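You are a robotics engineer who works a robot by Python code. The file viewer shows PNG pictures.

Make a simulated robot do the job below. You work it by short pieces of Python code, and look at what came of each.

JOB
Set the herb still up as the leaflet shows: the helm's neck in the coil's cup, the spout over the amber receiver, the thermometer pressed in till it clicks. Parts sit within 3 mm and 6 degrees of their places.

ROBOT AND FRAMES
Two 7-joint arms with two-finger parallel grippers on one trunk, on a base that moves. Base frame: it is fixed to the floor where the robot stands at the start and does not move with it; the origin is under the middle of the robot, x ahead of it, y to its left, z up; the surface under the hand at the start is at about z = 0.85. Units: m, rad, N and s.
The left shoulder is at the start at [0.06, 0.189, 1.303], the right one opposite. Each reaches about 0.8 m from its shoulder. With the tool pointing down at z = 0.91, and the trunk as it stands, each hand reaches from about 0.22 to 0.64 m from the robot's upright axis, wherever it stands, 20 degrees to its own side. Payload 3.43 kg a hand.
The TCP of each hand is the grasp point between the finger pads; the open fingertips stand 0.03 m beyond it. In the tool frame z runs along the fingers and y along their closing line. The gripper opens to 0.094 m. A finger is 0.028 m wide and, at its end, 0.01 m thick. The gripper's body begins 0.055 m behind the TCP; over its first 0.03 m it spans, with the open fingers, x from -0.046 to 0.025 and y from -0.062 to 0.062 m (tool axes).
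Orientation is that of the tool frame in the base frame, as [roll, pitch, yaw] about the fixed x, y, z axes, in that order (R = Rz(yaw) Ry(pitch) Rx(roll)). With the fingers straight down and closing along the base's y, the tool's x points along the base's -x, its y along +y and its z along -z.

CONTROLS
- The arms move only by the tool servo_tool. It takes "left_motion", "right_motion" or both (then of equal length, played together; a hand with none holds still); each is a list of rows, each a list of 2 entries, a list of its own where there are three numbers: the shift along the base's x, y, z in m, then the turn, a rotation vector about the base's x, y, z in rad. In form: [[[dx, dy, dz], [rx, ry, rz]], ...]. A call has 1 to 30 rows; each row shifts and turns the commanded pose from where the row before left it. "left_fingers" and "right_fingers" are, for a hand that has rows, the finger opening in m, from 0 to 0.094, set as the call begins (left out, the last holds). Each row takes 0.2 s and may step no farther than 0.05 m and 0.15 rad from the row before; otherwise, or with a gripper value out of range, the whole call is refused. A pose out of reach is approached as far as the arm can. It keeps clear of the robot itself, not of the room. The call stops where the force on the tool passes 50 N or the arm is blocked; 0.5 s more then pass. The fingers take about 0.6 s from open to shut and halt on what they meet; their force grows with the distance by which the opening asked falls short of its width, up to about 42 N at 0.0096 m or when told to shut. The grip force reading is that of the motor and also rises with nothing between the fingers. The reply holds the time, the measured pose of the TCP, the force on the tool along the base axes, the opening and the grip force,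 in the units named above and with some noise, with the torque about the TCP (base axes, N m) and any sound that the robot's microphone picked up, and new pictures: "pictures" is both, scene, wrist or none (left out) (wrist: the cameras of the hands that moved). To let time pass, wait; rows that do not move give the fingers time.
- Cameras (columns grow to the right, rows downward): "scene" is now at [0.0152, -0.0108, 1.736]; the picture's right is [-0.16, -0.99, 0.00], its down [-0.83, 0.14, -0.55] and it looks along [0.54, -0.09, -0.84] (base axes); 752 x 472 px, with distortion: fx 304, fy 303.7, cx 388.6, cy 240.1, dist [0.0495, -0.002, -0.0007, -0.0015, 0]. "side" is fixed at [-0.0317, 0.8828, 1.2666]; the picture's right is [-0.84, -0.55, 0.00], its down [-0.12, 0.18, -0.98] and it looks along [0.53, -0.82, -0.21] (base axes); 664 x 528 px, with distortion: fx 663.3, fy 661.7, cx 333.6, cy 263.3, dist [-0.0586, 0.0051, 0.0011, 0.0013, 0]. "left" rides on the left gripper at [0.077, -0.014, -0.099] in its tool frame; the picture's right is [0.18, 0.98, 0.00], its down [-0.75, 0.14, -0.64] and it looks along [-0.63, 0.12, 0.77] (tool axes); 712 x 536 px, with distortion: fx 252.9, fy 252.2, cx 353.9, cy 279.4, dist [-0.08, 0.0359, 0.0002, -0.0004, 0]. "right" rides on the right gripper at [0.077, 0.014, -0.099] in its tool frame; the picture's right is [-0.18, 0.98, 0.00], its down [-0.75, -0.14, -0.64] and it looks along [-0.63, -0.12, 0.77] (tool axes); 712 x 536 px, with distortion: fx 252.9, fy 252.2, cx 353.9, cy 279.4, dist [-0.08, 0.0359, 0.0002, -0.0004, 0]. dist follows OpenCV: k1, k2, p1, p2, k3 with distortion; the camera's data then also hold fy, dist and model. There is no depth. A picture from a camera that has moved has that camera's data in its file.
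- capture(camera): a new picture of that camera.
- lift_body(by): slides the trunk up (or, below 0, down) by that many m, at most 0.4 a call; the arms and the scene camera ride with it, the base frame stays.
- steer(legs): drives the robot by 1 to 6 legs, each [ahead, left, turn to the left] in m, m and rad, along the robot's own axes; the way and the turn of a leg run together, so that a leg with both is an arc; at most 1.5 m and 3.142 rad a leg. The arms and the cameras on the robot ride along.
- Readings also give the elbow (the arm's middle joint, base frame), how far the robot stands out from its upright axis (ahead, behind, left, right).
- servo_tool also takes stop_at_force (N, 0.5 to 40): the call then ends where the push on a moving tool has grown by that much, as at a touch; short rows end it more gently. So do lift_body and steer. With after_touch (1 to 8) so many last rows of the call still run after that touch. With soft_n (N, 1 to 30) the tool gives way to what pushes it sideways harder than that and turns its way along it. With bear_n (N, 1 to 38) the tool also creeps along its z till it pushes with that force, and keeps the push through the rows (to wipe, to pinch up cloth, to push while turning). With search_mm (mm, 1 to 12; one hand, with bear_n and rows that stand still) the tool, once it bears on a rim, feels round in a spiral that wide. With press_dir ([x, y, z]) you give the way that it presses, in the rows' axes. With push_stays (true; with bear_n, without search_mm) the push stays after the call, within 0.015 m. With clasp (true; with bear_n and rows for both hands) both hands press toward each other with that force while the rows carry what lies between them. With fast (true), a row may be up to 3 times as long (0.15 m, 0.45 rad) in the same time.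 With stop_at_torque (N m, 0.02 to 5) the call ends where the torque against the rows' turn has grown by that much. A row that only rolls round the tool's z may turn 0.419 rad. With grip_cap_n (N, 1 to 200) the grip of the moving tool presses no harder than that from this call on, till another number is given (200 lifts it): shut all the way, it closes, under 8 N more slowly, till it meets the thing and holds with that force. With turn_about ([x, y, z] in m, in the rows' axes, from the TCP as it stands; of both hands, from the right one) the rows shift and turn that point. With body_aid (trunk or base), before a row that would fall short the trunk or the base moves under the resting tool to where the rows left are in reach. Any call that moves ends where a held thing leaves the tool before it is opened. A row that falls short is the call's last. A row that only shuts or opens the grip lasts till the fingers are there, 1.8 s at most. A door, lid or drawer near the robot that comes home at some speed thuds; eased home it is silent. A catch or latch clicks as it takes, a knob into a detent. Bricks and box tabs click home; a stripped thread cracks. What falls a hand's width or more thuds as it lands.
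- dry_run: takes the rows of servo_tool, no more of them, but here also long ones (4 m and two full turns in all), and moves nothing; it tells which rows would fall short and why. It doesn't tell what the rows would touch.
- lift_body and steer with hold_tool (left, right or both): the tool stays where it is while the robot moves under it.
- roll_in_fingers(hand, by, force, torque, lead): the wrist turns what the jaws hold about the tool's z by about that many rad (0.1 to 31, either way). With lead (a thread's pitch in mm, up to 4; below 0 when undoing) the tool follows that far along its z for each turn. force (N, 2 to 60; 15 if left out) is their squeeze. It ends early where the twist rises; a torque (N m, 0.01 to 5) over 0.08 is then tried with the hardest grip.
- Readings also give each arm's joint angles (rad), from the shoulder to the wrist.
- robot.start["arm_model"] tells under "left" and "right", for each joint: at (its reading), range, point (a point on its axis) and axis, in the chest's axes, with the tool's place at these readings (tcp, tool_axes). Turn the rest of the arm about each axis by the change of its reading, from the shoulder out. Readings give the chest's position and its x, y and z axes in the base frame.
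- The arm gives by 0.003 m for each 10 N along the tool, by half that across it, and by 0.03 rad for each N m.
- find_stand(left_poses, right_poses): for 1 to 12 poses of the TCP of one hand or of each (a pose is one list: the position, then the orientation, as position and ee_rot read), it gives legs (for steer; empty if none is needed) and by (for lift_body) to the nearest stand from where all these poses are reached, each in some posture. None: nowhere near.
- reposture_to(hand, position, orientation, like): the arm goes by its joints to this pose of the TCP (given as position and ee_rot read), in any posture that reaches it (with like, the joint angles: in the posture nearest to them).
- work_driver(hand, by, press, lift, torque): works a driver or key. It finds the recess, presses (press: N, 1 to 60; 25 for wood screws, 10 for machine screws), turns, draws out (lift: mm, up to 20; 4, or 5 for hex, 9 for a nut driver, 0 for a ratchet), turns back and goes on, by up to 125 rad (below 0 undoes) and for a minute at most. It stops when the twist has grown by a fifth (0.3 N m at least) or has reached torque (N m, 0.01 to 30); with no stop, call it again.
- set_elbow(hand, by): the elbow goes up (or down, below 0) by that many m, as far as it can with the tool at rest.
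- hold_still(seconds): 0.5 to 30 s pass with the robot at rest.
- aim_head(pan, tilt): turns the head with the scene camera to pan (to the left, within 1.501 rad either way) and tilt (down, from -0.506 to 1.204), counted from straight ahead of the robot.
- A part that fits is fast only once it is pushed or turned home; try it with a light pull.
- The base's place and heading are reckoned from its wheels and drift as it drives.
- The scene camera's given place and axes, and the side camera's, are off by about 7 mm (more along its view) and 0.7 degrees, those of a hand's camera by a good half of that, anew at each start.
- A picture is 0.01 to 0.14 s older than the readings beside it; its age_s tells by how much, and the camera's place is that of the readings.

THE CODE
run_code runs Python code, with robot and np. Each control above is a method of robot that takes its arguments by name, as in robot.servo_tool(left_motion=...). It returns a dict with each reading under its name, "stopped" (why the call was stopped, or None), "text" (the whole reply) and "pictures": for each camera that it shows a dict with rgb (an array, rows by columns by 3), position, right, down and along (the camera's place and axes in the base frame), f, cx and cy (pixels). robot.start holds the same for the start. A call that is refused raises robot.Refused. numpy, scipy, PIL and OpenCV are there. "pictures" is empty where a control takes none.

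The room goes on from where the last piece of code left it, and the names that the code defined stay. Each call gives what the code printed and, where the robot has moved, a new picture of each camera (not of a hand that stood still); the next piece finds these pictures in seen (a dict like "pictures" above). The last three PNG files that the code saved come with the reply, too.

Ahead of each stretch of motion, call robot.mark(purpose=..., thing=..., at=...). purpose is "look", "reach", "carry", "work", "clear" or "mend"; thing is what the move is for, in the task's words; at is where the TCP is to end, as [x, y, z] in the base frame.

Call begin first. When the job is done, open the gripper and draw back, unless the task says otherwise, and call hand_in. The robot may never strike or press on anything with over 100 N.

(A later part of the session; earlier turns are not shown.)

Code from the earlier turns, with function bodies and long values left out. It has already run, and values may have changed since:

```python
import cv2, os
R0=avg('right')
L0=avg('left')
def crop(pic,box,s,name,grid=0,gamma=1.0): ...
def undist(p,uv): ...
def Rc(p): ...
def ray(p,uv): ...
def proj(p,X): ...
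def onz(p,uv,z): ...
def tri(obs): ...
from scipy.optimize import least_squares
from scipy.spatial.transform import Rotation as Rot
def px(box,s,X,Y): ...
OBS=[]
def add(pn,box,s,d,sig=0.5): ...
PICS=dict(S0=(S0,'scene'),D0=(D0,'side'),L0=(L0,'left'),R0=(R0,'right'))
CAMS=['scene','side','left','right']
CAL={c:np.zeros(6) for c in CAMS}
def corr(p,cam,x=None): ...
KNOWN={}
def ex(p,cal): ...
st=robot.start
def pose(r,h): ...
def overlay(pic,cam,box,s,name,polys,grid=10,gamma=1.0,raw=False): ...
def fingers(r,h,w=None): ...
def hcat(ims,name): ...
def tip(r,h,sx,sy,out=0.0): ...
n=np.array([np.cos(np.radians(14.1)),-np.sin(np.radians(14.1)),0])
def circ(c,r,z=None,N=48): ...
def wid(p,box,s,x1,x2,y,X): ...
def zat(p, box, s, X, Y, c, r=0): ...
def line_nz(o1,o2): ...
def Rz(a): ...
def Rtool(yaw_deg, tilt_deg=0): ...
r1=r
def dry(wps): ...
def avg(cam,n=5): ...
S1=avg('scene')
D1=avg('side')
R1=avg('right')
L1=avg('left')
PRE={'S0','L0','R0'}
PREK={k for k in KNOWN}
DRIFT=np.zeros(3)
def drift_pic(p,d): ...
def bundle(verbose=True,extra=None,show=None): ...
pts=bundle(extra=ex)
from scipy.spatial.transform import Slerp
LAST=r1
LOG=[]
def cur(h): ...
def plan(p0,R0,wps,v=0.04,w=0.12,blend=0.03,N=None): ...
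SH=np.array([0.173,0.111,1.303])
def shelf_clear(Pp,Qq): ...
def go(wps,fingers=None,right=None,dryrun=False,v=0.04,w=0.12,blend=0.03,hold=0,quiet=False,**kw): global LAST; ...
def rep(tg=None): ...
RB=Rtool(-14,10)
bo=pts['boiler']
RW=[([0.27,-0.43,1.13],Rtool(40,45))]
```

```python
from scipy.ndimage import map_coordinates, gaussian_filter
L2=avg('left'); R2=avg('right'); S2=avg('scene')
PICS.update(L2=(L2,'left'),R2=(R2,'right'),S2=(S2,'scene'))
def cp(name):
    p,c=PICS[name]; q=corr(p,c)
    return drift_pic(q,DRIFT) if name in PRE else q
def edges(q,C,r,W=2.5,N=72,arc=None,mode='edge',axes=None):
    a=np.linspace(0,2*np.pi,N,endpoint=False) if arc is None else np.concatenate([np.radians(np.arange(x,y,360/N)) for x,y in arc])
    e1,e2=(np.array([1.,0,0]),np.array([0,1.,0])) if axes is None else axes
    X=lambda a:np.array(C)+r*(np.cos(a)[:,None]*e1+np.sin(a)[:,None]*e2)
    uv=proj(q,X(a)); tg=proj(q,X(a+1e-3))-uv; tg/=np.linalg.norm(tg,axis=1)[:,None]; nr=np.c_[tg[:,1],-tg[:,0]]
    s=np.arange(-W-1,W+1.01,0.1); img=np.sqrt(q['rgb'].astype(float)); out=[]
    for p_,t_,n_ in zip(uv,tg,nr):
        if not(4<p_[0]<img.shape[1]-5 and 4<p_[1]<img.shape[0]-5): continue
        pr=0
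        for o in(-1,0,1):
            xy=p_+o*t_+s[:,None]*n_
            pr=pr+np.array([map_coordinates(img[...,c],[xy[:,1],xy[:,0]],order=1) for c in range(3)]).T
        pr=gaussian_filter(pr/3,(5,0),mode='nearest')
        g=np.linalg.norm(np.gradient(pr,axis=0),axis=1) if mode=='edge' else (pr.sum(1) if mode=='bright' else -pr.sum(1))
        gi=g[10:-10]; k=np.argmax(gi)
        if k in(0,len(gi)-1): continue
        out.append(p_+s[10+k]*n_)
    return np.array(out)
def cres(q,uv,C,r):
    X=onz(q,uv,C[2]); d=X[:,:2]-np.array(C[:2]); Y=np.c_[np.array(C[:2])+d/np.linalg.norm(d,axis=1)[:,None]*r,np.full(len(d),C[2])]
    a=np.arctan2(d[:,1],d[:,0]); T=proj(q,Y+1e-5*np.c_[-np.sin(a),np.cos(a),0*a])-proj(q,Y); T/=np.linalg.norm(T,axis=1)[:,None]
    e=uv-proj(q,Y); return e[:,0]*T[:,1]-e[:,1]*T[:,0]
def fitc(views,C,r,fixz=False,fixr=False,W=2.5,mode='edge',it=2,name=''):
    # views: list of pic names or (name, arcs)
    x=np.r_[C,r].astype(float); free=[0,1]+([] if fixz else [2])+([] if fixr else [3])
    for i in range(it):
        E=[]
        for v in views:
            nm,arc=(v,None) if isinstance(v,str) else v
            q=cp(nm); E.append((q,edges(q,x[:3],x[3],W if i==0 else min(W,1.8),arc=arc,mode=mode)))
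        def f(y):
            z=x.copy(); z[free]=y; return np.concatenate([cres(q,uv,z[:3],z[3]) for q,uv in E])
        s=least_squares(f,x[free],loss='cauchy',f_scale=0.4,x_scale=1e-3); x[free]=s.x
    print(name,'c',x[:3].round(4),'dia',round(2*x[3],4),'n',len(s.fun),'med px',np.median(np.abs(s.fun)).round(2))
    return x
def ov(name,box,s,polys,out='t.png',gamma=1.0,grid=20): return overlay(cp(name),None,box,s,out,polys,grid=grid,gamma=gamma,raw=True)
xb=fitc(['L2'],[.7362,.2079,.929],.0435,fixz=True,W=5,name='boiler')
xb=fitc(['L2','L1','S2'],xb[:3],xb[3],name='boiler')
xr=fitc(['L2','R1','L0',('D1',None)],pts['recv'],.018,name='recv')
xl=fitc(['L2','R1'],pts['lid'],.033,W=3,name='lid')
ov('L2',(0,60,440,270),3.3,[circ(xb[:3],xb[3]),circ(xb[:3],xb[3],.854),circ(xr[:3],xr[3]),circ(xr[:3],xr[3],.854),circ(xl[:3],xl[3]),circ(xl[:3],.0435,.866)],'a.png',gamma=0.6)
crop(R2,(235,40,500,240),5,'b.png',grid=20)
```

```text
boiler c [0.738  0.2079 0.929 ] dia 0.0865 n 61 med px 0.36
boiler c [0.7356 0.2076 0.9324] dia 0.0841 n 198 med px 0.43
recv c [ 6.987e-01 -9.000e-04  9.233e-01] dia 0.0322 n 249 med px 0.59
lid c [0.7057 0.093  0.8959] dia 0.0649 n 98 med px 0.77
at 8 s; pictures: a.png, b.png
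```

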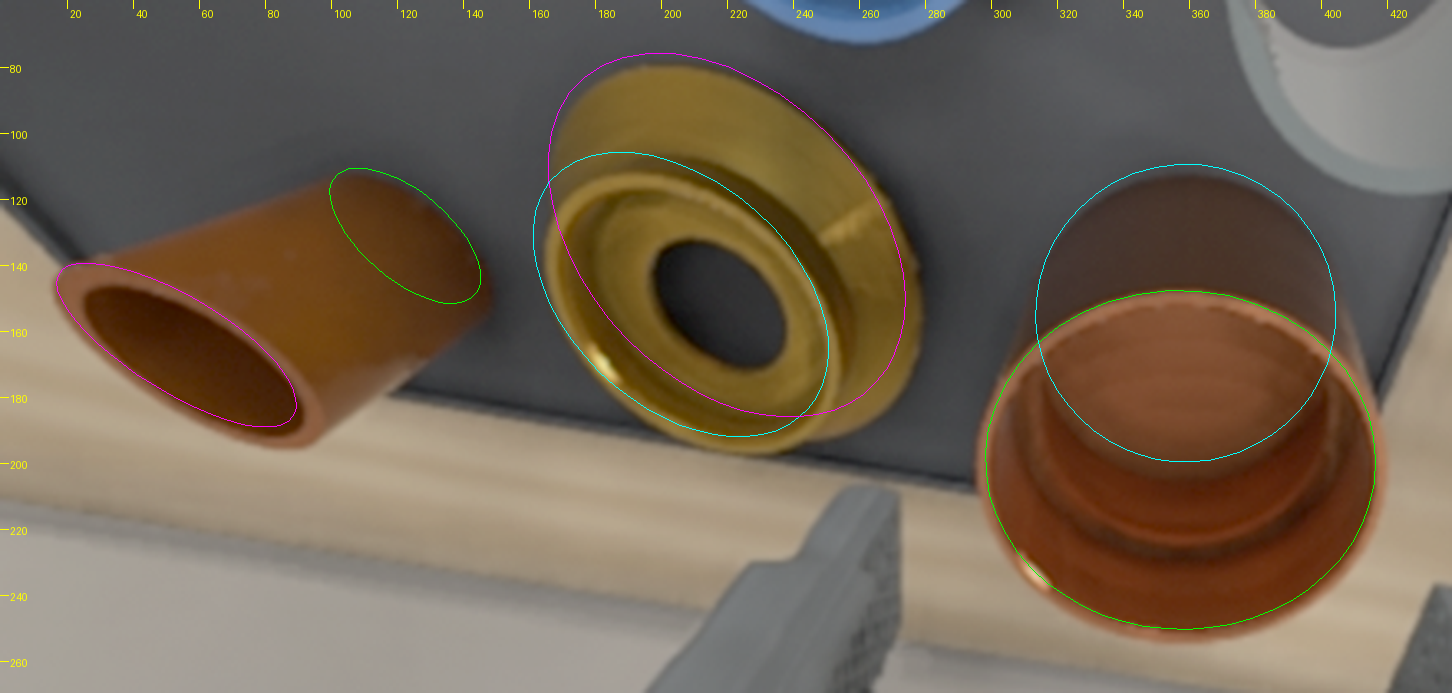

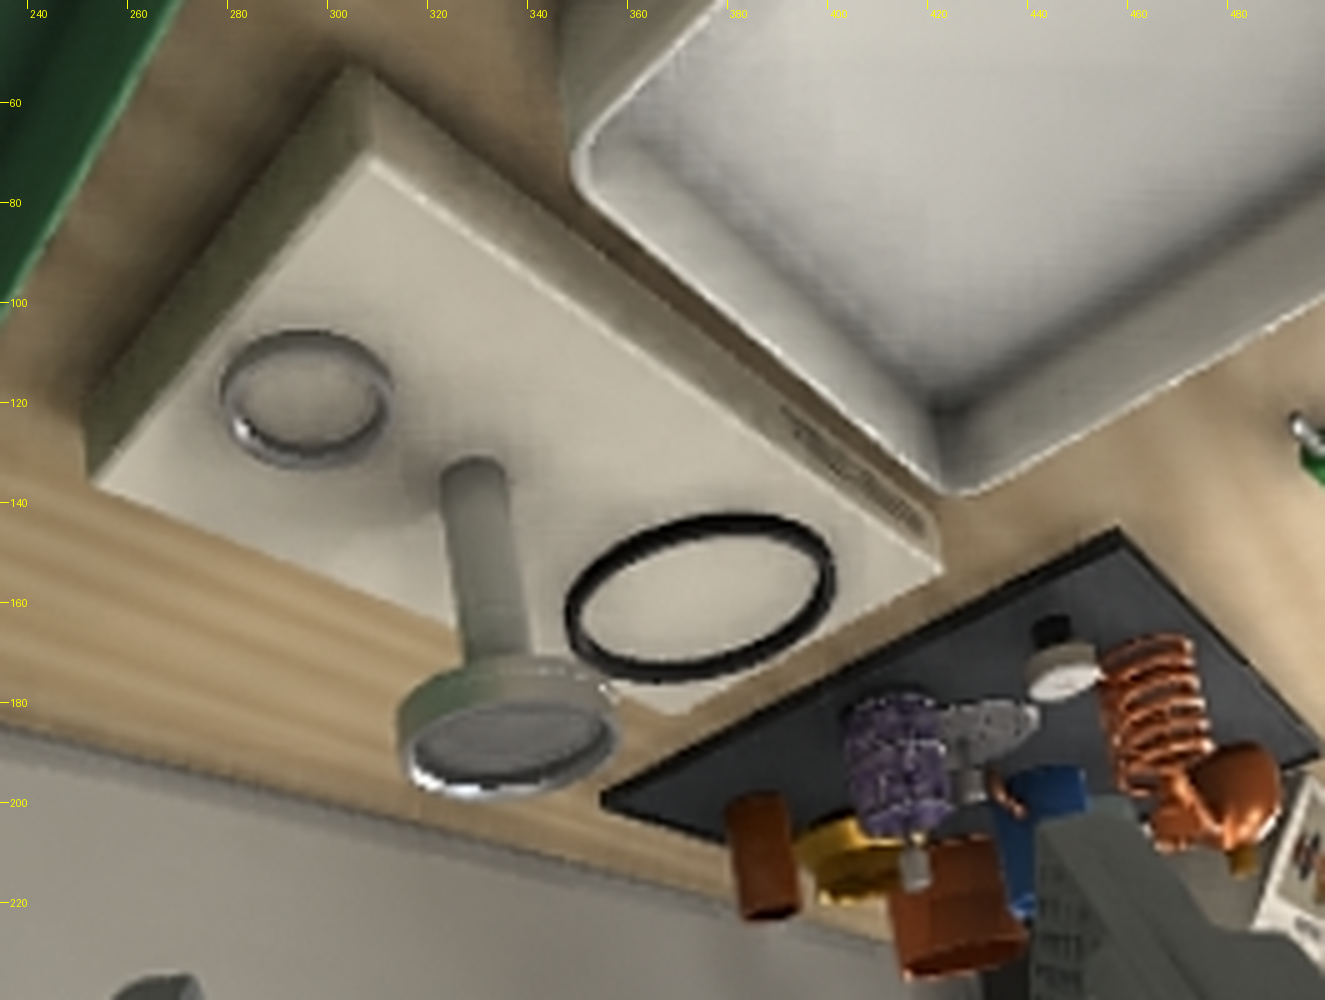

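```python
def click(pic,name,box,s,cl,z,W=1.5,arc=None,sig=0.4,refine=True,addobs=True):
    q=cp(pic); uv=np.array([px(box,s,*c) for c in cl]); X=onz(q,uv,z)
    A=np.c_[2*X[:,:2],np.ones(len(X))]; y=np.linalg.lstsq(A,(X[:,:2]**2).sum(1),rcond=None)[0]
    x=np.r_[y[:2],z,np.sqrt(y[2]+y[0]**2+y[1]**2)]
    print(name,'clicks',x[:3].round(4),round(2*x[3],4))
    if refine: x=fitc([(pic,arc)],x[:3],x[3],fixz=True,W=W,name='   refined')
    if addobs:
        OBS[:]=[o for o in OBS if not(o[0]==pic and o[1]==name)]
        OBS.append((pic,name,proj(q,x[:3])[0],sig))
    return x
Bx=(0,60)
a1=click('L2','recv',Bx,3.3,[(54,280),(75,262),(290,449),(322,418),(150,385)],.923)
a2=click('L2','lid',Bx,3.3,[(545,260),(635,173),(843,365),(757,455)],.896)
a3=click('L2','boiler',Bx,3.3,[(976,468),(1386,470),(1180,291),(1185,644)],.930)
add('R2',(235,40),5,dict(bFR=(371,163),bFL=(944,570),bBR=(92,485),bBL=(675,716),mFR=(1118,529),mBR=(600,803),thermo=(1063,682),basket=(916,886)),0.6)
add('R1',(305,115),3.5,dict(bBR=(123,588)),0.6)
OBS[:]=[o for o in OBS if not(o[0]=='R1' and o[1]=='mFR')]
a4=click('R2','stand',(235,40),5,[(399,752),(622,728),(470,799),(560,786)],.9715,refine=False,sig=0.8)
pts=bundle(extra=ex)
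ov('L2',(0,60,440,270),3.3,[circ(pts['boiler'],.0435),circ(pts['boiler'],.0435,.854),circ(pts['recv'],.018),circ(pts['recv'],.018,.854),circ(pts['lid'],.033),circ(pts['lid'],.0435,.866)],'a.png',gamma=0.6)
```

```text
recv clicks [7.009e-01 2.000e-04 9.230e-01] 0.0372
   refined c [ 0.7018 -0.0012  0.923 ] dia 0.0378 n 70 med px 0.11
lid clicks [0.7103 0.094  0.896 ] 0.0667
   refined c [0.7103 0.0937 0.896 ] dia 0.0664 n 67 med px 0.19
boiler clicks [0.7398 0.2074 0.93  ] 0.0905
   refined c [0.7396 0.2076 0.93  ] dia 0.0901 n 59 med px 0.13
stand clicks [ 0.4767 -0.3043  0.9715] 0.0686
scene [ 3.6  1.9 12.6] [-0.04  0.46  0.1 ] [3.  2.9 1.7] [0.17 0.18 0.1 ]
side [ 4.1 -1.4 -0.3] [ 0.32  0.4  -0.28] [1.7 1.1 2.2] [0.07 0.09 0.1 ]
left [ 0.3  0.5 -7.4] [0.09 0.18 0.01] [0.5 0.5 0.8] [0.1  0.08 0.09]
right [-1.5  1.2  1.4] [-0.09 -0.25  0.4 ] [0.6 0.5 0.8] [0.11 0.11 0.07]
drift [ 0.0001 -0.0001 -0.0004]
bBL [ 0.5863 -0.1451  0.88  ] [0.8 0.8 0.8] D0(-0.2,-0.7) S0(0.1,-0.1) R0(0.1,-0.4) L1(-0.4,0.5) S1(-0.2,0.1) R2(0.1,-0.3)
bBR [ 0.5164 -0.4126  0.8807] [1.8 1.  1.7] R2(-0.1,0.1) R1(0.0,-0.2)
bFL [ 0.4554 -0.1118  0.8801] [0.6 0.6 0.8] D0(-0.3,-0.5) S0(0.6,-0.5) R0(-0.3,0.0) L1(-0.1,-0.5) R1(0.6,-0.9) S1(-0.1,-0.7) R2(-0.7,0.2)
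bFR [ 0.385  -0.3782  0.8803] [0.7 0.8 0.8] D0(-0.2,-0.4) S0(-0.5,0.6) R0(0.7,0.3) R1(0.3,-0.3) R2(-1.2,-1.3)
basket [ 0.5779 -0.0147  0.9535] [0.6 0.6 0.8] S0(-0.0,0.3) D0(0.4,-0.0) L0(0.1,0.2) L1(-0.0,0.3) R1(0.1,0.1) S1(0.3,0.0) R2(0.1,-0.8)
blue [0.6243 0.1644 0.931 ] [1.1 0.8 1.2] S0(-0.1,0.2) D0(0.1,-0.0) L1(0.2,0.5) S1(0.4,0.5)
boiler [0.7392 0.2079 0.9299] [2.2 0.5 3. ] L1(0.3,0.8) S1(0.7,-0.2) S0(-0.2,-0.1) L2(0.0,-0.2)
cup [0.4948 0.0855 0.9556] [0.6 0.6 0.8] S0(0.1,0.4) D0(0.2,0.2) L0(0.2,-0.2) R0(0.0,0.7) L1(-0.2,0.1) S1(-0.1,0.1)
glass [0.6467 0.2452 0.9456] [1.3 0.9 1.2] S0(0.7,0.1) D0(-0.0,-0.2) L1(0.3,-0.1)
helm [0.5554 0.2598 0.932 ] [0.8 0.7 0.9] S0(-0.2,0.4) D0(0.1,0.0) R0(-0.1,0.4) L1(0.0,-0.0) S1(-0.1,0.2)
lid [0.7089 0.094  0.897 ] [0.7 0.7 1. ] R1(-0.3,1.2) S1(-0.7,-0.6) S0(-0.2,-0.5) L2(0.1,-0.4)
mBR [ 0.7212 -0.0971  0.8595] [1.1 1.1 0.9] S0(-0.0,-0.2) D0(-0.0,-0.1) L0(-0.0,-0.4) S1(-0.1,-0.1) R2(-0.0,0.3)
mFL [0.5212 0.3243 0.8595] [0.8 0.7 0.9] S0(-0.2,0.5) D0(-0.3,0.4) L0(-0.3,1.4) R0(-0.5,-0.5) L1(-0.2,-0.4) S1(-0.3,0.2)
mFR [ 0.4331 -0.0227  0.8594] [0.6 0.9 0.9] S0(-0.3,0.0) D0(-0.2,0.2) L0(-0.2,-0.5) L1(-0.0,0.0) S1(-0.4,-0.4) R2(-0.1,2.7)
neck [0.5265 0.1486 0.8572] [0.9 0.9 1.3] S0(0.0,-0.1) D0(0.4,-0.1) L0(0.1,-0.3) L1(0.3,0.4)
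recv [ 7.003e-01 -8.000e-04  9.245e-01] [0.6 0.8 0.8] S0(-0.0,0.4) D0(-0.1,0.0) L0(0.9,-0.4) R1(0.0,0.5) S1(0.2,0.2) L2(-0.1,0.1)
ring [ 0.5029 -0.1952  0.8849] [1.1 1.  1.3] D0(0.3,0.3) R0(0.2,0.4) S1(0.2,-0.0)
sieve [0.5893 0.0561 0.8936] [0.7 0.7 0.9] S0(0.6,-0.1) D0(-0.1,0.3) L0(-0.2,-0.5) L1(0.2,0.5) R1(0.2,-0.2) S1(0.2,-0.5)
sring [ 0.4582 -0.366   0.8861] [1.1 1.1 1.5] D0(0.2,0.1) S0(0.1,-0.2) R1(0.2,0.1)
stand [ 0.4742 -0.3063  0.9731] [0.9 0.8 1. ] R1(0.1,0.2) D0(0.3,0.3) R2(-0.1,0.1)
thermo [0.4914 0.0081 0.8862] [0.6 0.6 0.8] S0(0.0,0.2) D0(-0.1,0.1) L0(0.0,0.2) L1(-0.3,0.2) R1(0.1,-0.4) S1(0.2,-0.2) R2(-0.4,-0.1)
at 8 s; pictures: a.png
```

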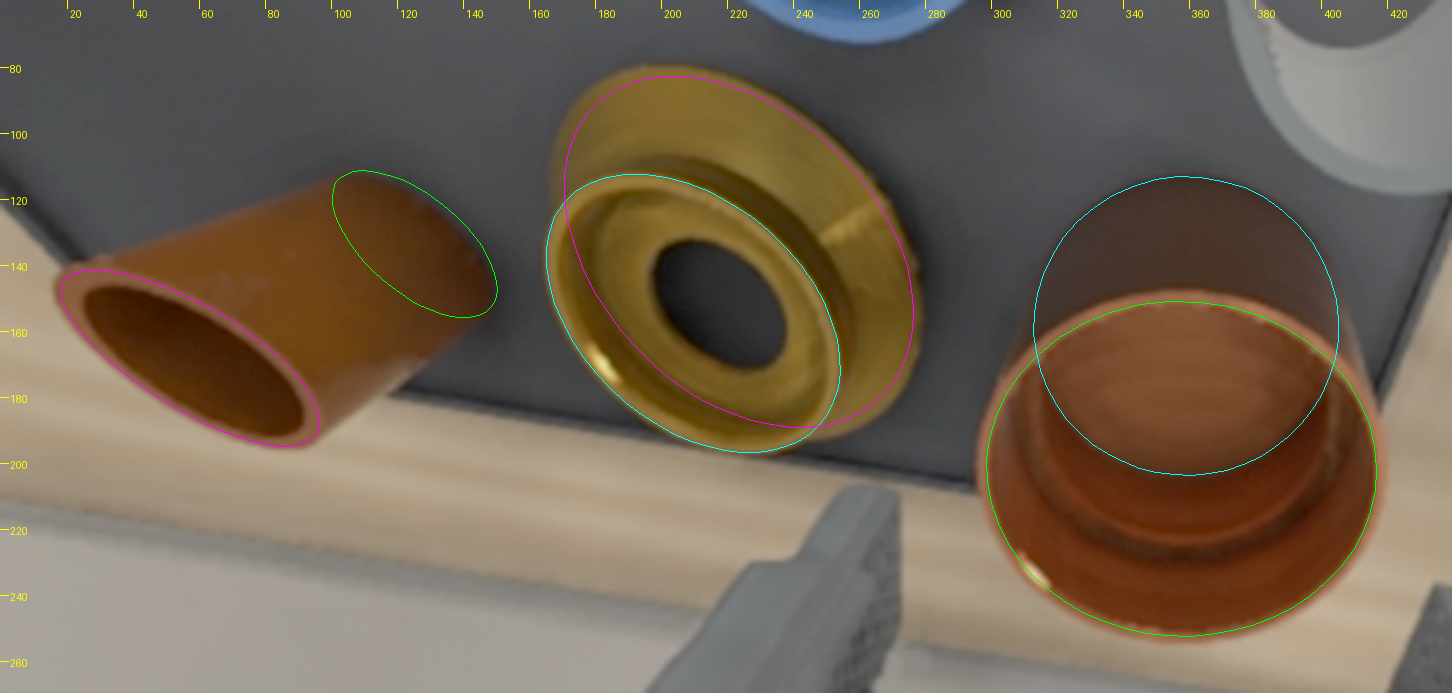

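```python
PICS['D2']=(avg('side'),'side')
# nominal mount, from pictures and readings
def mount(r,pic,h):
    p,R=pose(r,h); return R.T@(pic['position']-p),R.T@Rc(pic)
for rr,pp in((st,L0),(LAST,L2)): m=mount(rr,pp,'left'); print(m[0].round(4),Rot.from_matrix(m[1]).as_rotvec().round(4))
for rr,pp in((st,R0),(LAST,R2)): m=mount(rr,pp,'right'); print(m[0].round(4),Rot.from_matrix(m[1]).as_rotvec().round(4))
hcat([ov('L2',(235,190,295,270),9,fingers(LAST,'left'),gamma=.6),ov('L2',(405,220,465,300),9,fingers(LAST,'left'),gamma=.6)],'a.png')
polys=[circ([.7385,.2078,z],.045) for z in(.9315,)]+[circ([.7385,.2078,.856],.045)]+fingers(LAST,'left')
ov('D2',(110,280,220,410),8,polys,'b.png',grid=10)
os.remove('t.png')
```

```text
[ 0.077  -0.0139 -0.0986] [-0.5785 -0.482   1.3246]
[ 0.0765 -0.0145 -0.0994] [-0.5793 -0.4825  1.3258]
[ 0.0794  0.0138 -0.1003] [-0.5055 -0.6068  1.6745]
[ 0.0788  0.0155 -0.0997] [-0.5041 -0.6064  1.6771]
at 8 s; pictures: a.png, b.png
```

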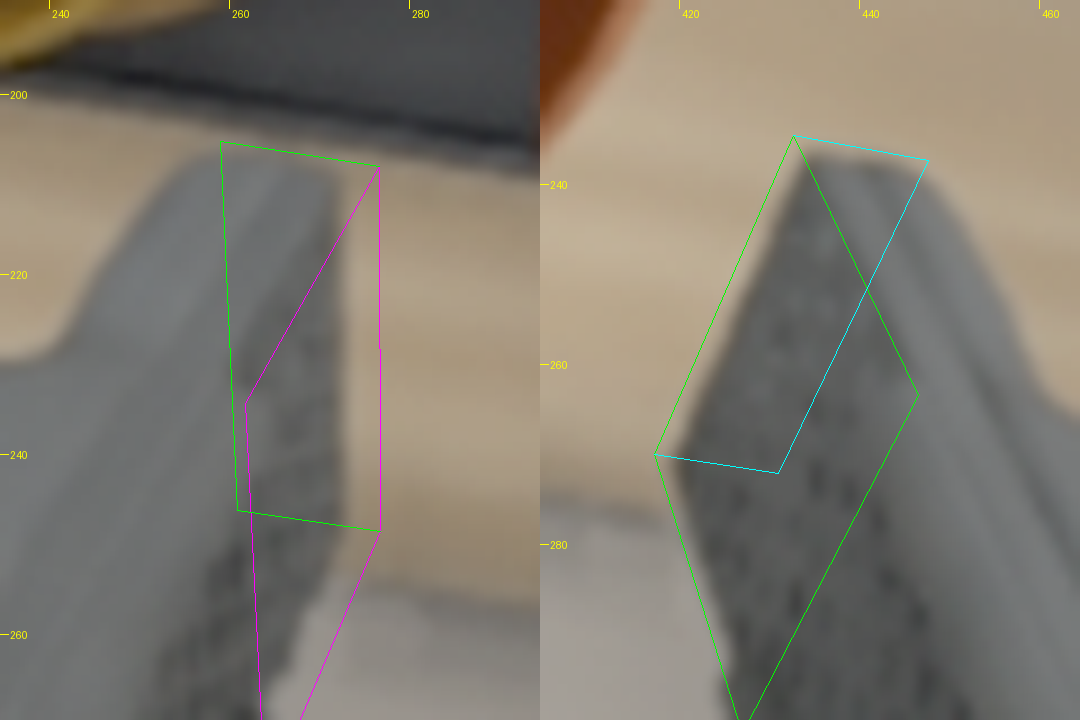

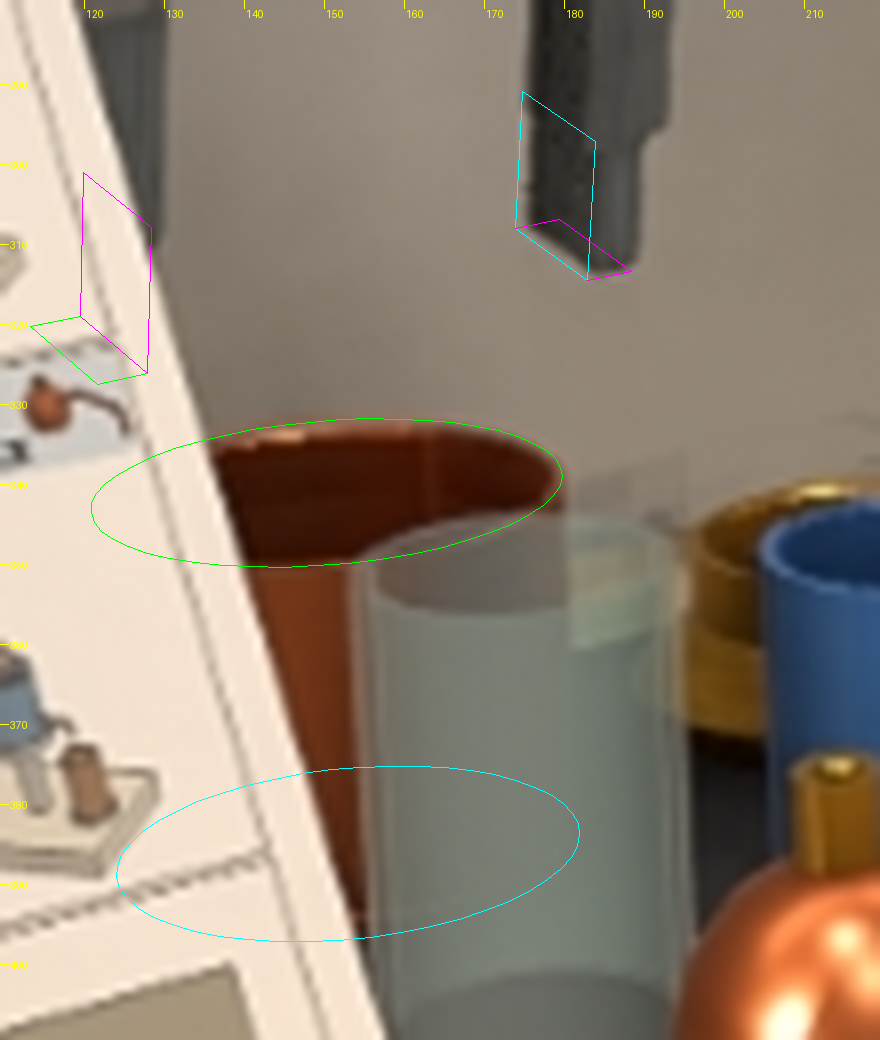

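```python
ml=[mount(a,b,'left')[1] for a,b in((st,L0),(r1,L1),(LAST,L2))]; mr=[mount(a,b,'right')[1] for a,b in((st,R0),(r1,R1),(LAST,R2))]
My=np.diag([1,-1,1.]); Mx=np.diag([-1,1,1.])
ML=Rot.from_matrix(ml+[My@m@Mx for m in mr]).mean().as_matrix()
MNT={'left':(np.array([.077,-.014,-.099]),ML),'right':(np.array([.077,.014,-.099]),My@ML@Mx)}
print(ML.T.round(4))
def tool(pic,h='left'):
    R=Rc(pic)@MNT[h][1].T; return pic['position']-R@MNT[h][0],R
for a,b,h in((st,L0,'left'),(r1,L1,'left'),(LAST,L2,'left'),(st,R0,'right'),(r1,R1,'right'),(LAST,R2,'right')):
    p,R=tool(b,h); p2,R2_=pose(a,h); print(h,p.round(4),((p2-p)*1e3).round(1),np.degrees(Rot.from_matrix(R2_@R.T).as_rotvec()).round(2))
print('asked',np.array([bo[0]-0.006,bo[1],1.0])-pose(r1,'left')[0],'got',tool(L2)[0]-tool(L1)[0])
def tipP(pic,h,sx,sy,w=.094):
    p,R=tool(pic,h); return p+R@np.array([sx*.0137,sy*(w/2+0.0008),.0298])
for h,pic in(('left',L0),('right',R0)):
    for sx in(1,-1):
        for sy in (1,-1): KNOWN[f'{h}{sx}{sy}']=(tipP(pic,h,sx,sy),0.0005)
for sx in(1,-1):
    for sy in (1,-1):
        KNOWN[f'l1_{sx}{sy}']=(tipP(L1,'left',sx,sy),0.0005); KNOWN[f'l2_{sx}{sy}']=(tipP(L2,'left',sx,sy),0.0005)
add('D1',(180,200),7,{'l1_-1-1':(606,249),'l1_1-1':(700,269),'l1_11':(252,334)},0.7)
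add('D2',(110,280),8,{'l2_-1-1':(527,230),'l2_1-1':(595,277)},0.7)
OBS.append(('D2','boiler',proj(cp('D2'),[.7385,.2078,.9312])[0],0.6))
OBS[:]=[o for o in OBS if not(o[0]=='R2' and o[1] in('mFR',)) and not(o[0]=='L0' and o[1]=='mFL')]
pts=bundle(extra=ex,show=sorted({o[1] for o in OBS}))
def cur(h):
    return tool(robot.capture(camera=h)['pictures'][h],h)
```

```text
[[ 1.840e-01  9.829e-01  3.000e-04]
 [-7.540e-01  1.413e-01 -6.415e-01]
 [-6.306e-01  1.178e-01  7.671e-01]]
left [0.33   0.4238 1.1545] [ 0.  -0.   0.5] [ 0.07 -0.   -0.03]
left [0.4918 0.2684 1.154 ] [0.2 1.8 0.5] [-0.15 -0.01 -0.14]
left [0.7295 0.2067 1.001 ] [-0.3  0.7 -0.5] [0.03 0.03 0.05]
right [ 0.3089 -0.1591  1.132 ] [ 2.5 -0.  -1.2] [-0.02 -0.05 -0.13]
right [ 0.3272 -0.2906  1.1305] [-0.  -0.7  0.9] [ 0.06  0.17 -0.01]
right [ 0.2672 -0.4297  1.1308] [ 2.4 -0.   1. ] [ 0.05 -0.11 -0.02]
asked [ 0.23818817 -0.0623172  -0.1545    ] got [ 0.2377349  -0.06172181 -0.15294977]
scene [ 4.1  2.9 11.9] [-0.01  0.44  0.15] [3.  2.9 1.7] [0.17 0.18 0.1 ]
side [ 5.  -0.4 -1.6] [ 0.38  0.38 -0.2 ] [1.4 1.  1.7] [0.06 0.08 0.08]
left [ 0.4  0.4 -7.6] [0.13 0.17 0.02] [0.5 0.5 0.8] [0.1  0.08 0.08]
right [-1.8 -0.2  0.6] [-0.18 -0.25  0.49] [0.5 0.5 0.7] [0.1  0.1  0.07]
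drift [ 0.0002 -0.0007  0.001 ]
bBL [ 0.5859 -0.1451  0.8799] [0.8 0.8 0.7] D0(-0.2,-0.6) S0(0.1,-0.1) R0(0.1,-0.4) L1(-0.4,0.5) S1(-0.2,0.1) R2(0.2,-0.2)
bBR [ 0.5159 -0.4128  0.8797] [1.8 1.  1.7] R2(-0.1,0.2) R1(0.0,-0.3)
bFL [ 0.4548 -0.1117  0.88  ] [0.6 0.6 0.7] D0(-0.3,-0.4) S0(0.6,-0.4) R0(-0.3,0.0) L1(0.0,-0.6) R1(0.4,-0.8) S1(-0.0,-0.7) R2(-0.5,0.3)
bFR [ 0.3841 -0.3782  0.8802] [0.7 0.8 0.7] D0(-0.2,-0.3) S0(-0.4,0.7) R0(0.6,0.2) R1(0.2,-0.2) R2(-0.9,-0.8)
basket [ 0.5774 -0.0145  0.9536] [0.6 0.6 0.6] S0(-0.1,0.2) D0(0.3,0.1) L0(0.1,0.2) L1(-0.0,0.3) R1(0.1,0.1) S1(0.3,0.0) R2(0.3,-0.7)
blue [0.6237 0.1646 0.9314] [1.  0.8 1. ] S0(-0.1,0.2) D0(0.2,-0.0) L1(0.2,0.6) S1(0.4,0.6)
boiler [0.7378 0.208  0.9315] [1.  0.5 1.2] L1(0.2,1.1) S1(0.5,-0.2) S0(-0.3,-0.2) L2(0.0,-0.2) D2(0.1,0.2)
cup [0.4942 0.0856 0.9557] [0.5 0.6 0.7] S0(0.0,0.3) D0(0.1,0.1) L0(0.3,-0.1) R0(0.0,0.7) L1(-0.2,-0.0) S1(-0.0,0.2)
glass [0.646  0.2453 0.9459] [1.2 0.9 1.1] S0(0.8,0.0) D0(0.0,-0.1) L1(0.4,-0.0)
helm [0.5548 0.26   0.9322] [0.7 0.6 0.8] S0(-0.2,0.4) D0(0.1,-0.1) R0(-0.2,0.4) L1(0.1,-0.1) S1(-0.1,0.2)
l1_-1-1 [0.4933 0.2188 1.1243] [0.5 0.5 0.5] D1(0.6,0.4)
l1_1-1 [0.4667 0.2256 1.1243] [0.5 0.5 0.4] D1(0.4,0.2)
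l1_11 [0.4903 0.3181 1.1242] [0.5 0.5 0.4] D1(0.1,0.2)
l2_-1-1 [0.736  0.1557 0.9738] [0.5 0.5 0.5] D2(-0.7,-0.5)
l2_1-1 [0.7099 0.1623 0.9691] [0.5 0.5 0.5] D2(-0.4,-0.0)
left-1-1 [0.3434 0.3752 1.1247] [0.7 0.6 0.4] D0(-0.1,-0.2) L0(0.6,0.1)
left-11 [0.3432 0.4718 1.1249] [0.8 0.7 0.5] L0(-1.1,-0.3)
left1-1 [0.3157 0.3752 1.1247] [0.7 0.6 0.4] D0(0.4,0.2) L0(0.5,1.0)
left11 [0.3157 0.4715 1.1249] [0.8 0.6 0.4] D0(-0.4,-0.1) L0(-0.8,-0.3)
lid [0.7085 0.0942 0.8972] [0.6 0.6 0.9] R1(-0.3,1.1) S1(-0.7,-0.6) S0(-0.2,-0.5) L2(0.1,-0.4)
mBR [ 0.7207 -0.0968  0.86  ] [1.1 1.1 0.8] S0(-0.1,-0.3) D0(-0.1,-0.0) L0(-0.2,-0.3) S1(-0.2,-0.1) R2(0.2,0.6)
mFL [0.5209 0.3245 0.86  ] [0.7 0.7 0.7] S0(-0.2,0.3) D0(-0.4,0.1) R0(-0.5,-0.3) L1(-0.1,-0.2) S1(-0.2,0.1)
mFR [ 0.4325 -0.0224  0.8599] [0.6 0.9 0.8] S0(-0.4,-0.0) D0(-0.3,-0.1) L0(-0.2,-0.4) L1(-0.1,0.0) S1(-0.5,-0.5)
neck [0.5259 0.1487 0.8573] [0.9 0.9 1.1] S0(0.0,-0.1) D0(0.5,-0.1) L0(0.2,-0.3) L1(0.3,0.4)
recv [ 6.999e-01 -6.000e-04  9.246e-01] [0.5 0.7 0.7] S0(-0.0,0.3) D0(-0.3,0.2) L0(0.8,-0.3) R1(0.0,0.4) S1(0.2,0.3) L2(-0.2,0.1)
right-1-1 [ 0.3227 -0.2076  1.102 ] [0.6 0.6 0.5] D0(0.2,-0.7) R0(0.6,0.6)
right-11 [ 0.3235 -0.1116  1.1026] [0.7 0.6 0.5] R0(-0.4,-1.2)
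right1-1 [ 0.2955 -0.2074  1.1022] [0.6 0.6 0.5] D0(-0.5,-0.2) R0(-0.1,0.0)
right11 [ 0.2956 -0.1116  1.1022] [0.6 0.6 0.5] R0(-0.3,-0.1)
ring [ 0.5022 -0.1951  0.8851] [1.1 1.  1.3] D0(0.3,0.3) R0(0.2,0.4) S1(0.2,-0.0)
sieve [0.5887 0.0563 0.8939] [0.7 0.6 0.7] S0(0.6,-0.1) D0(-0.1,0.3) L0(-0.2,-0.4) L1(0.2,0.5) R1(0.2,-0.3) S1(0.2,-0.4)
sring [ 0.4572 -0.3658  0.8862] [1.1 1.1 1.5] D0(0.3,0.2) S0(0.1,-0.0) R1(0.2,0.2)
stand [ 0.4734 -0.3063  0.9728] [0.9 0.7 1. ] R1(0.0,0.3) D0(0.3,0.5) R2(0.2,0.3)
thermo [0.4908 0.0082 0.8863] [0.5 0.6 0.6] S0(-0.0,0.2) D0(-0.1,0.1) L0(0.1,0.2) L1(-0.3,0.1) R1(0.0,-0.3) S1(0.2,-0.2) R2(-0.2,0.0)
at 8 s; pictures: none, as the robot has not moved
```

```python
bo=pts['boiler']; G=np.r_[bo[:2],0.936]-0.003*n
go([(G+[0,0,0.04],RB),(G,RB)],blend=0.01,v=0.02,stop_at_force=4)
def snap(name,cam='left',k=4):
    PICS[name]=(avg(cam,k),cam); return PICS[name][0]
snap('L3'); p,R=cur('left'); print(p,(p-G)*1e3)
x=fitc([('L3',[(100,250)])],bo,.045,fixz=True,W=4,name='boiler')
print(R.T@(x[:3]-p))
ov('L3',(200,150,500,380),4,[circ(bo,.045),circ(bo,.045,.856)],'a.png',gamma=.6)
```

```text
t 11.2 pos [0.7347 0.2071 0.9368] F [-1.0, -0.4, -0.7] T [0.0, -0.01, 0.02] w 0.0939 grip 0.0 stopped: None
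   err mm [-0.2 -1.6  0.8] deg [ 0.16 -0.05 -0.04] q [0.456, 1.433, 0.099, 0.792, 0.119, 0.661, -0.534]
    left joints allow a turn about the tool's z of: [2.443, -3.491] | stops so far: 1
[0.7347067  0.20714873 0.93682581] [-0.15519015 -1.58453393  0.82580706]
boiler c [0.7387 0.2061 0.9315] dia 0.0917 n 30 med px 0.15
[-0.00311125 -0.00012224  0.00596832]
at 11 s; pictures: scene, left, side, a.png
```

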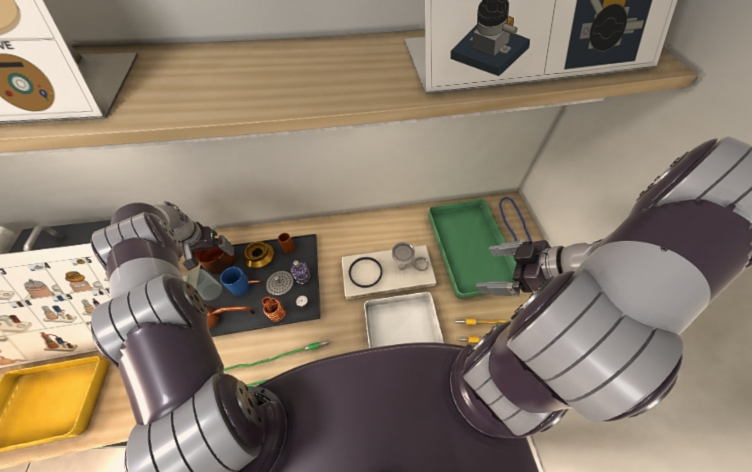

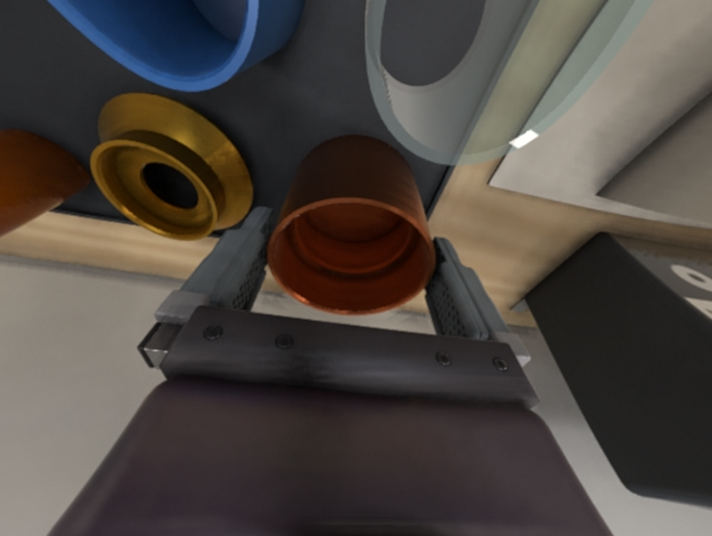

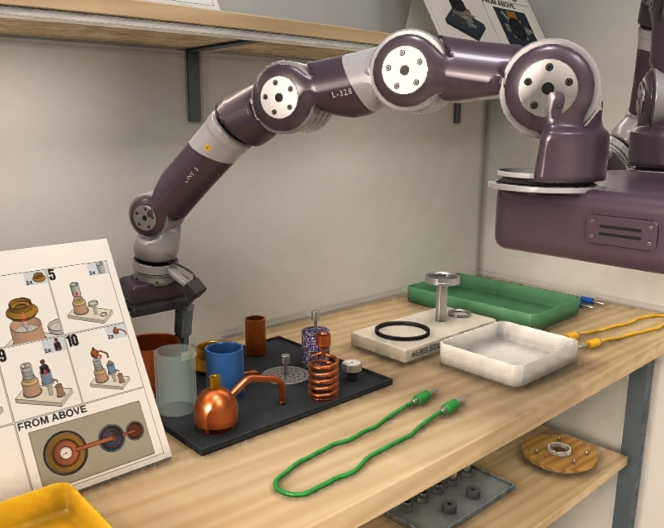

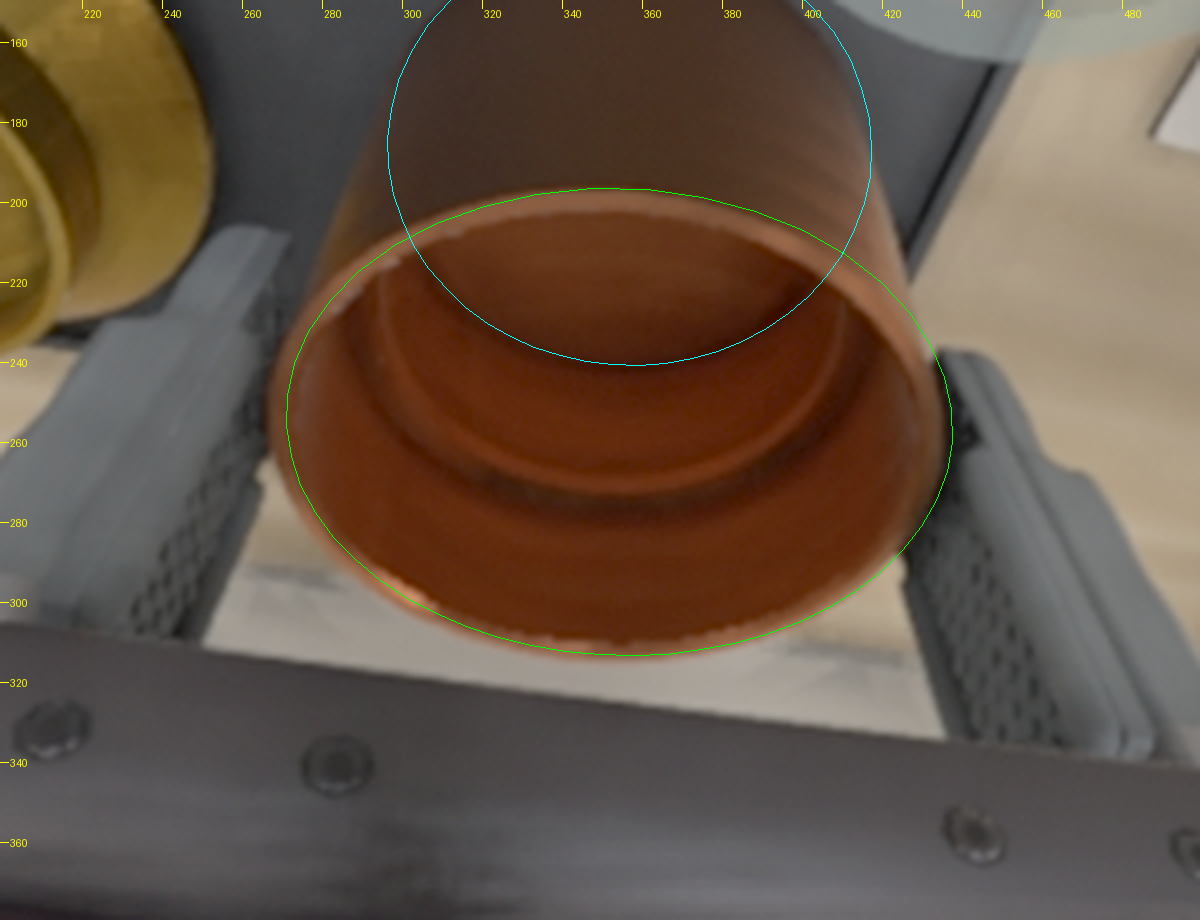

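```python
for r_ in LOG: print(r_['left_position'],r_['robot x, y, heading'],r_['chest position'])
Z=[[0,0,0],[0,0,0]]
def grip(w,nrows=1,**kw):
    global LAST
    LAST=robot.servo_tool(left_motion=[Z]*nrows,left_fingers=w,**kw); LOG.append(LAST); rep()
grip(0.0,grip_cap_n=30)
snap('L4'); p,R=cur('left'); print(LAST['left_position'])
x=click('L4','boilerH',(200,150),4,[(268,420),(600,189),(945,430),(630,660)],.9315,W=2.5,addobs=False); print(R.T@(x[:3]-p))
ov('L4',(200,120,500,380),4,[circ(x[:3],x[3]),circ(x[:3],.045,.856)],'a.png',gamma=.6)
```

```text
[0.7292, 0.2074, 1.0005] [0.0678, -0.0567, -0.254] [0.0678, -0.0585, 1.3055]
[0.7346, 0.2101, 0.9355] [0.0678, -0.0567, -0.254] [0.0681, -0.0585, 1.3055]
t 12.2 pos [0.7346 0.2067 0.9369] F [-0.9, 1.0, -0.7] T [0.13, -0.05, 0.05] w 0.0895 grip 25.0 stopped: None
    left joints allow a turn about the tool's z of: [2.443, -3.491] | stops so far: 1
[0.7345, 0.2097, 0.9356]
boilerH clicks [0.7384 0.2058 0.9315] 0.0916
   refined c [0.7384 0.2057 0.9315] dia 0.0912 n 64 med px 0.19
[-2.97715462e-03 -5.71534836e-05  6.01506938e-03]
at 12 s; pictures: scene, left, side, a.png
```

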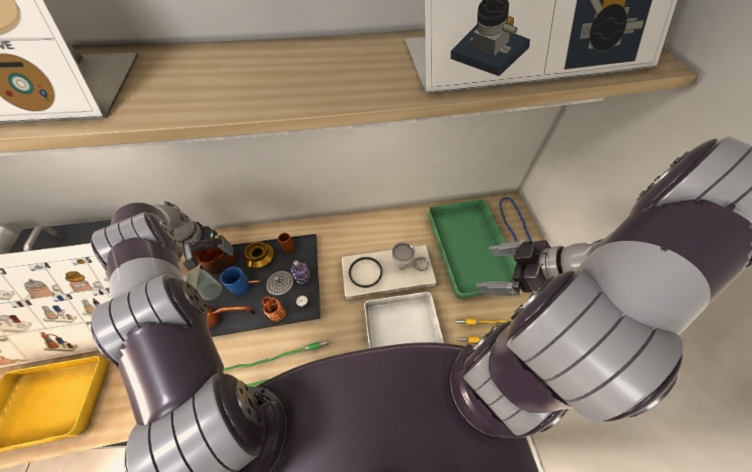

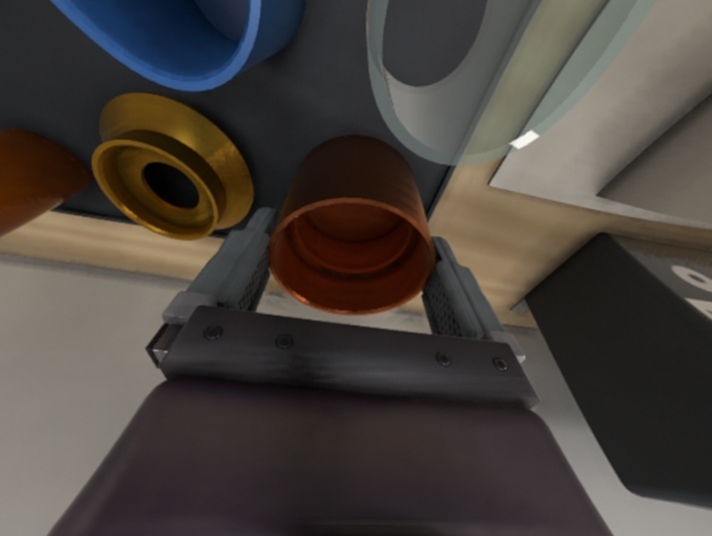

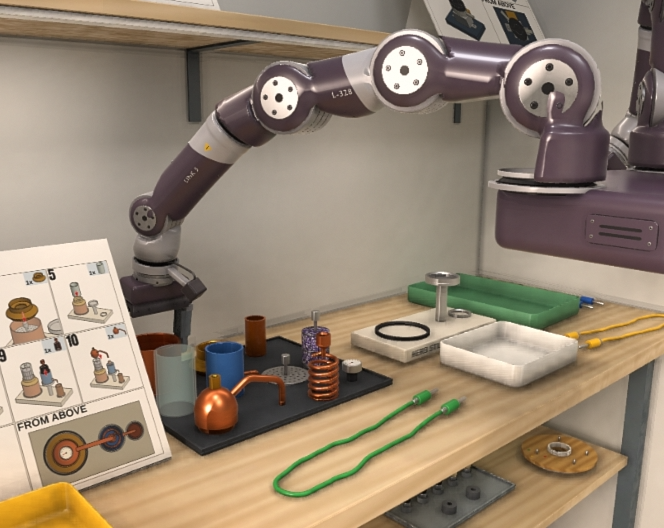

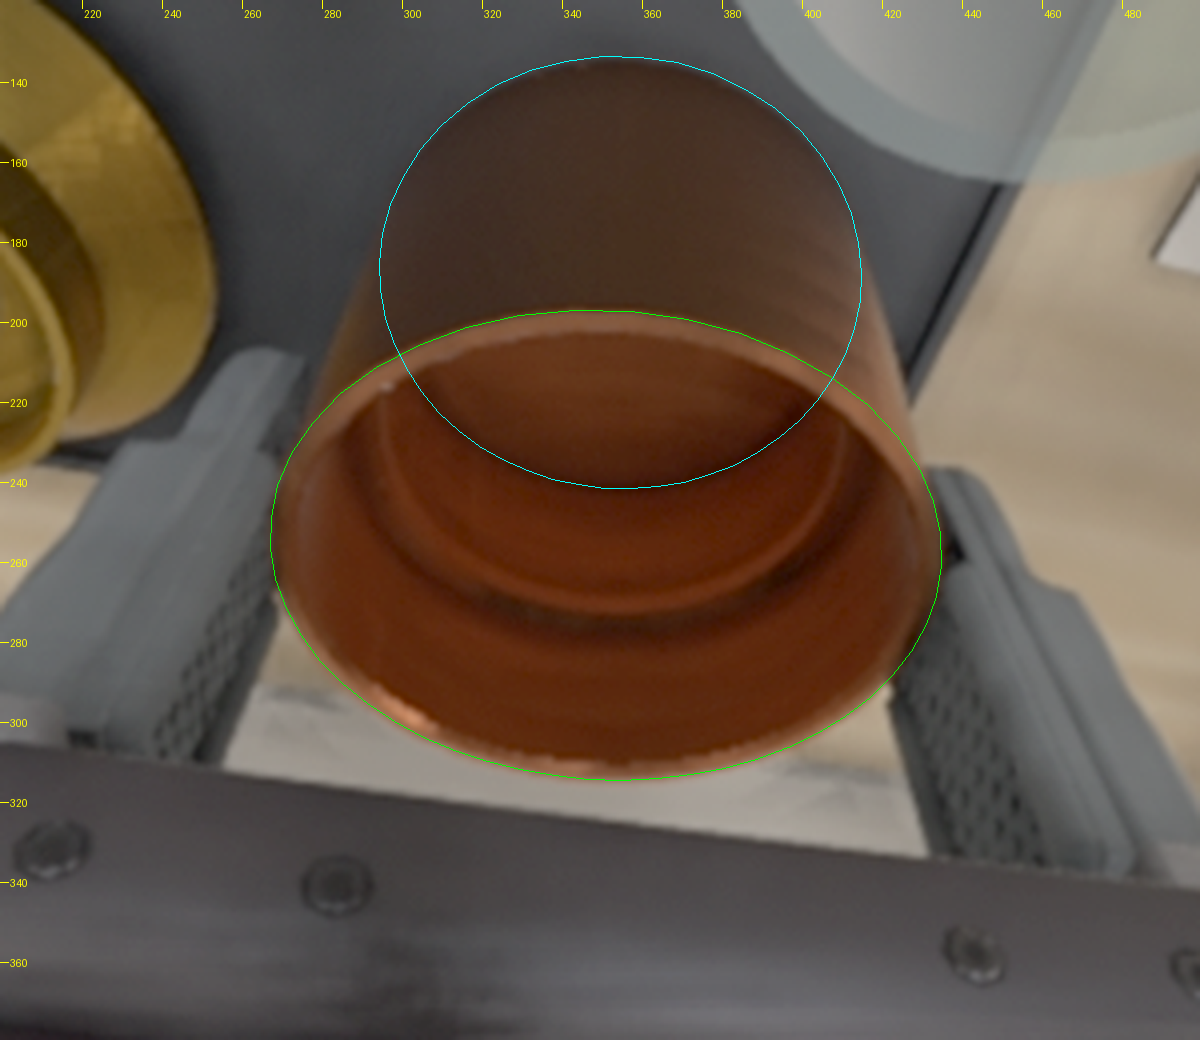

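```python
# pose estimate: commanded steps blended with the two noisy read-outs
EST={'p':np.array([0.7347,0.2085,0.9362]),'R':RB.copy(),'var':0.3}
def cur(h):
    if h=='left': return EST['p'].copy(),EST['R'].copy()
    return tool(robot.capture(camera=h)['pictures'][h],h)
def update(rows,free=True,moved=True):
    p1,R1_=pose(LAST,'left'); p2,R2_=tool(robot.capture(camera='left')['pictures']['left'])
    pm=(p1+p2)/2; Rm=Rot.from_matrix([R1_,R2_]).mean().as_matrix()
    if free:
        p=EST['p']+np.sum([r_[0] for r_ in rows],0); R=EST['R']
        for r_ in rows: R=Rot.from_rotvec(r_[1]).as_matrix()@R
        if np.linalg.norm(pm-p)>0.004: print('!! off',((pm-p)*1e3).round(1)); free=False
    if free:
        var=EST['var']+0.02; k=var/(var+0.6); EST['var']=var*(1-k); EST['inn']=pm-p
        EST['p']=p+k*(pm-p); EST['R']=Rot.from_rotvec(0.25*Rot.from_matrix(Rm@R.T).as_rotvec()).as_matrix()@R
    else: EST.update(p=pm,R=Rm,var=0.6,inn=np.zeros(3))
    EST['raw']=(p1,p2)
def go(wps,fingers=None,dryrun=False,v=0.04,w=0.12,blend=0.03,hold=0,**kw):
    global LAST
    rows,Pp,Qq=plan(*cur('left'),wps,v,w,blend); rows=rows+[Z]*hold; sc=shelf_clear(Pp,Qq)
    d=robot.dry_run(left_motion=rows)['text']
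    if dryrun or 'every row' not in d or sc<0.008:
        print('NOT RUN',len(rows),'rows; shelf',round(sc,3),d[:500]); assert dryrun; return
    if fingers is not None: kw['left_fingers']=fingers
    LAST=robot.servo_tool(left_motion=rows,**kw); LOG.append(LAST)
    update(rows,LAST['stopped'] is None and not any(k in kw for k in('soft_n','bear_n'))); rep(wps[-1]); return LAST
def rep(tg=None):
    r=LAST; p,R=cur('left')
    print('t',r['t'],'pos',p.round(4),'F',r['left_ft_force'],'T',r['left_torque'],'w',r['left_gripper_width'],'grip',r['left_finger_force'],'stopped:',r['stopped'])
    if tg is not None: print('   err mm',((p-np.array(tg[0]))*1e3).round(1),'deg',np.degrees(Rot.from_matrix(R@tg[1].T).as_rotvec()).round(2),'raw',[((a-p)*1e3).round(1).tolist() for a in EST['raw']],'q',r['left_joint angles'])
    known=('t:','left_','right_','trunk travel','robot x','stands out','chest','head pan','left joints','right joints','stops so')
    ex_=[l for l in r['text'].split('\n') if not l.startswith(known)]
    if ex_: print('   ',' | '.join(ex_))
def snap(name,cam='left',k=4,fix=True):
    pic=avg(cam,k)
    if cam=='left' and fix:
        p,R=cur('left'); pic['position']=p+R@MNT['left'][0]; pic['right'],pic['down'],pic['along']=(R@ML).T
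    PICS[name]=(pic,cam); return pic
snap('L4'); p,R=cur('left'); x=fitc(['L4'],[.7385,.2075,.931],.0456,fixz=True,name='held'); HB=x[:3]-p; print(HB)
ring=pts['ring']; T=np.r_[ring[:2]-HB[:2],0.99]
robot.mark(purpose="carry",thing="boiler",at=[float(T[0]),float(T[1]),0.96])
go([(p+[0,0,0.125],RB),(np.r_[T[:2],1.055],RB),(T,RB)],blend=0.045)
snap('L5');snap('R5','right');snap('D5','side')
p,R=cur('left'); hb=p+HB
polys=[circ(ring,.052),circ(ring,.047),circ(hb,.0455),circ(hb,.0455,hb[2]-.075)]
ov('L5',(220,70,490,330),4,polys,'a.png',gamma=.7)
```

```text
held c [0.7383 0.2075 0.931 ] dia 0.091 n 66 med px 0.19
[ 0.0035881  -0.00103235 -0.0052    ]
t 16.1 pos [ 0.4983 -0.1938  0.9904] F [0.8, -0.1, -2.6] T [0.01, 0.02, 0.0] w 0.0895 grip 25.8 stopped: None
   err mm [-0.3  0.3  0.4] deg [0.   0.07 0.02] raw [[-0.7, 0.3, 0.4], [-0.5, 0.7, 1.0]] q [-0.532, 0.675, 0.73, 1.278, -0.274, 0.323, 0.796]
at 16 s; pictures: scene, left, side, a.png
```

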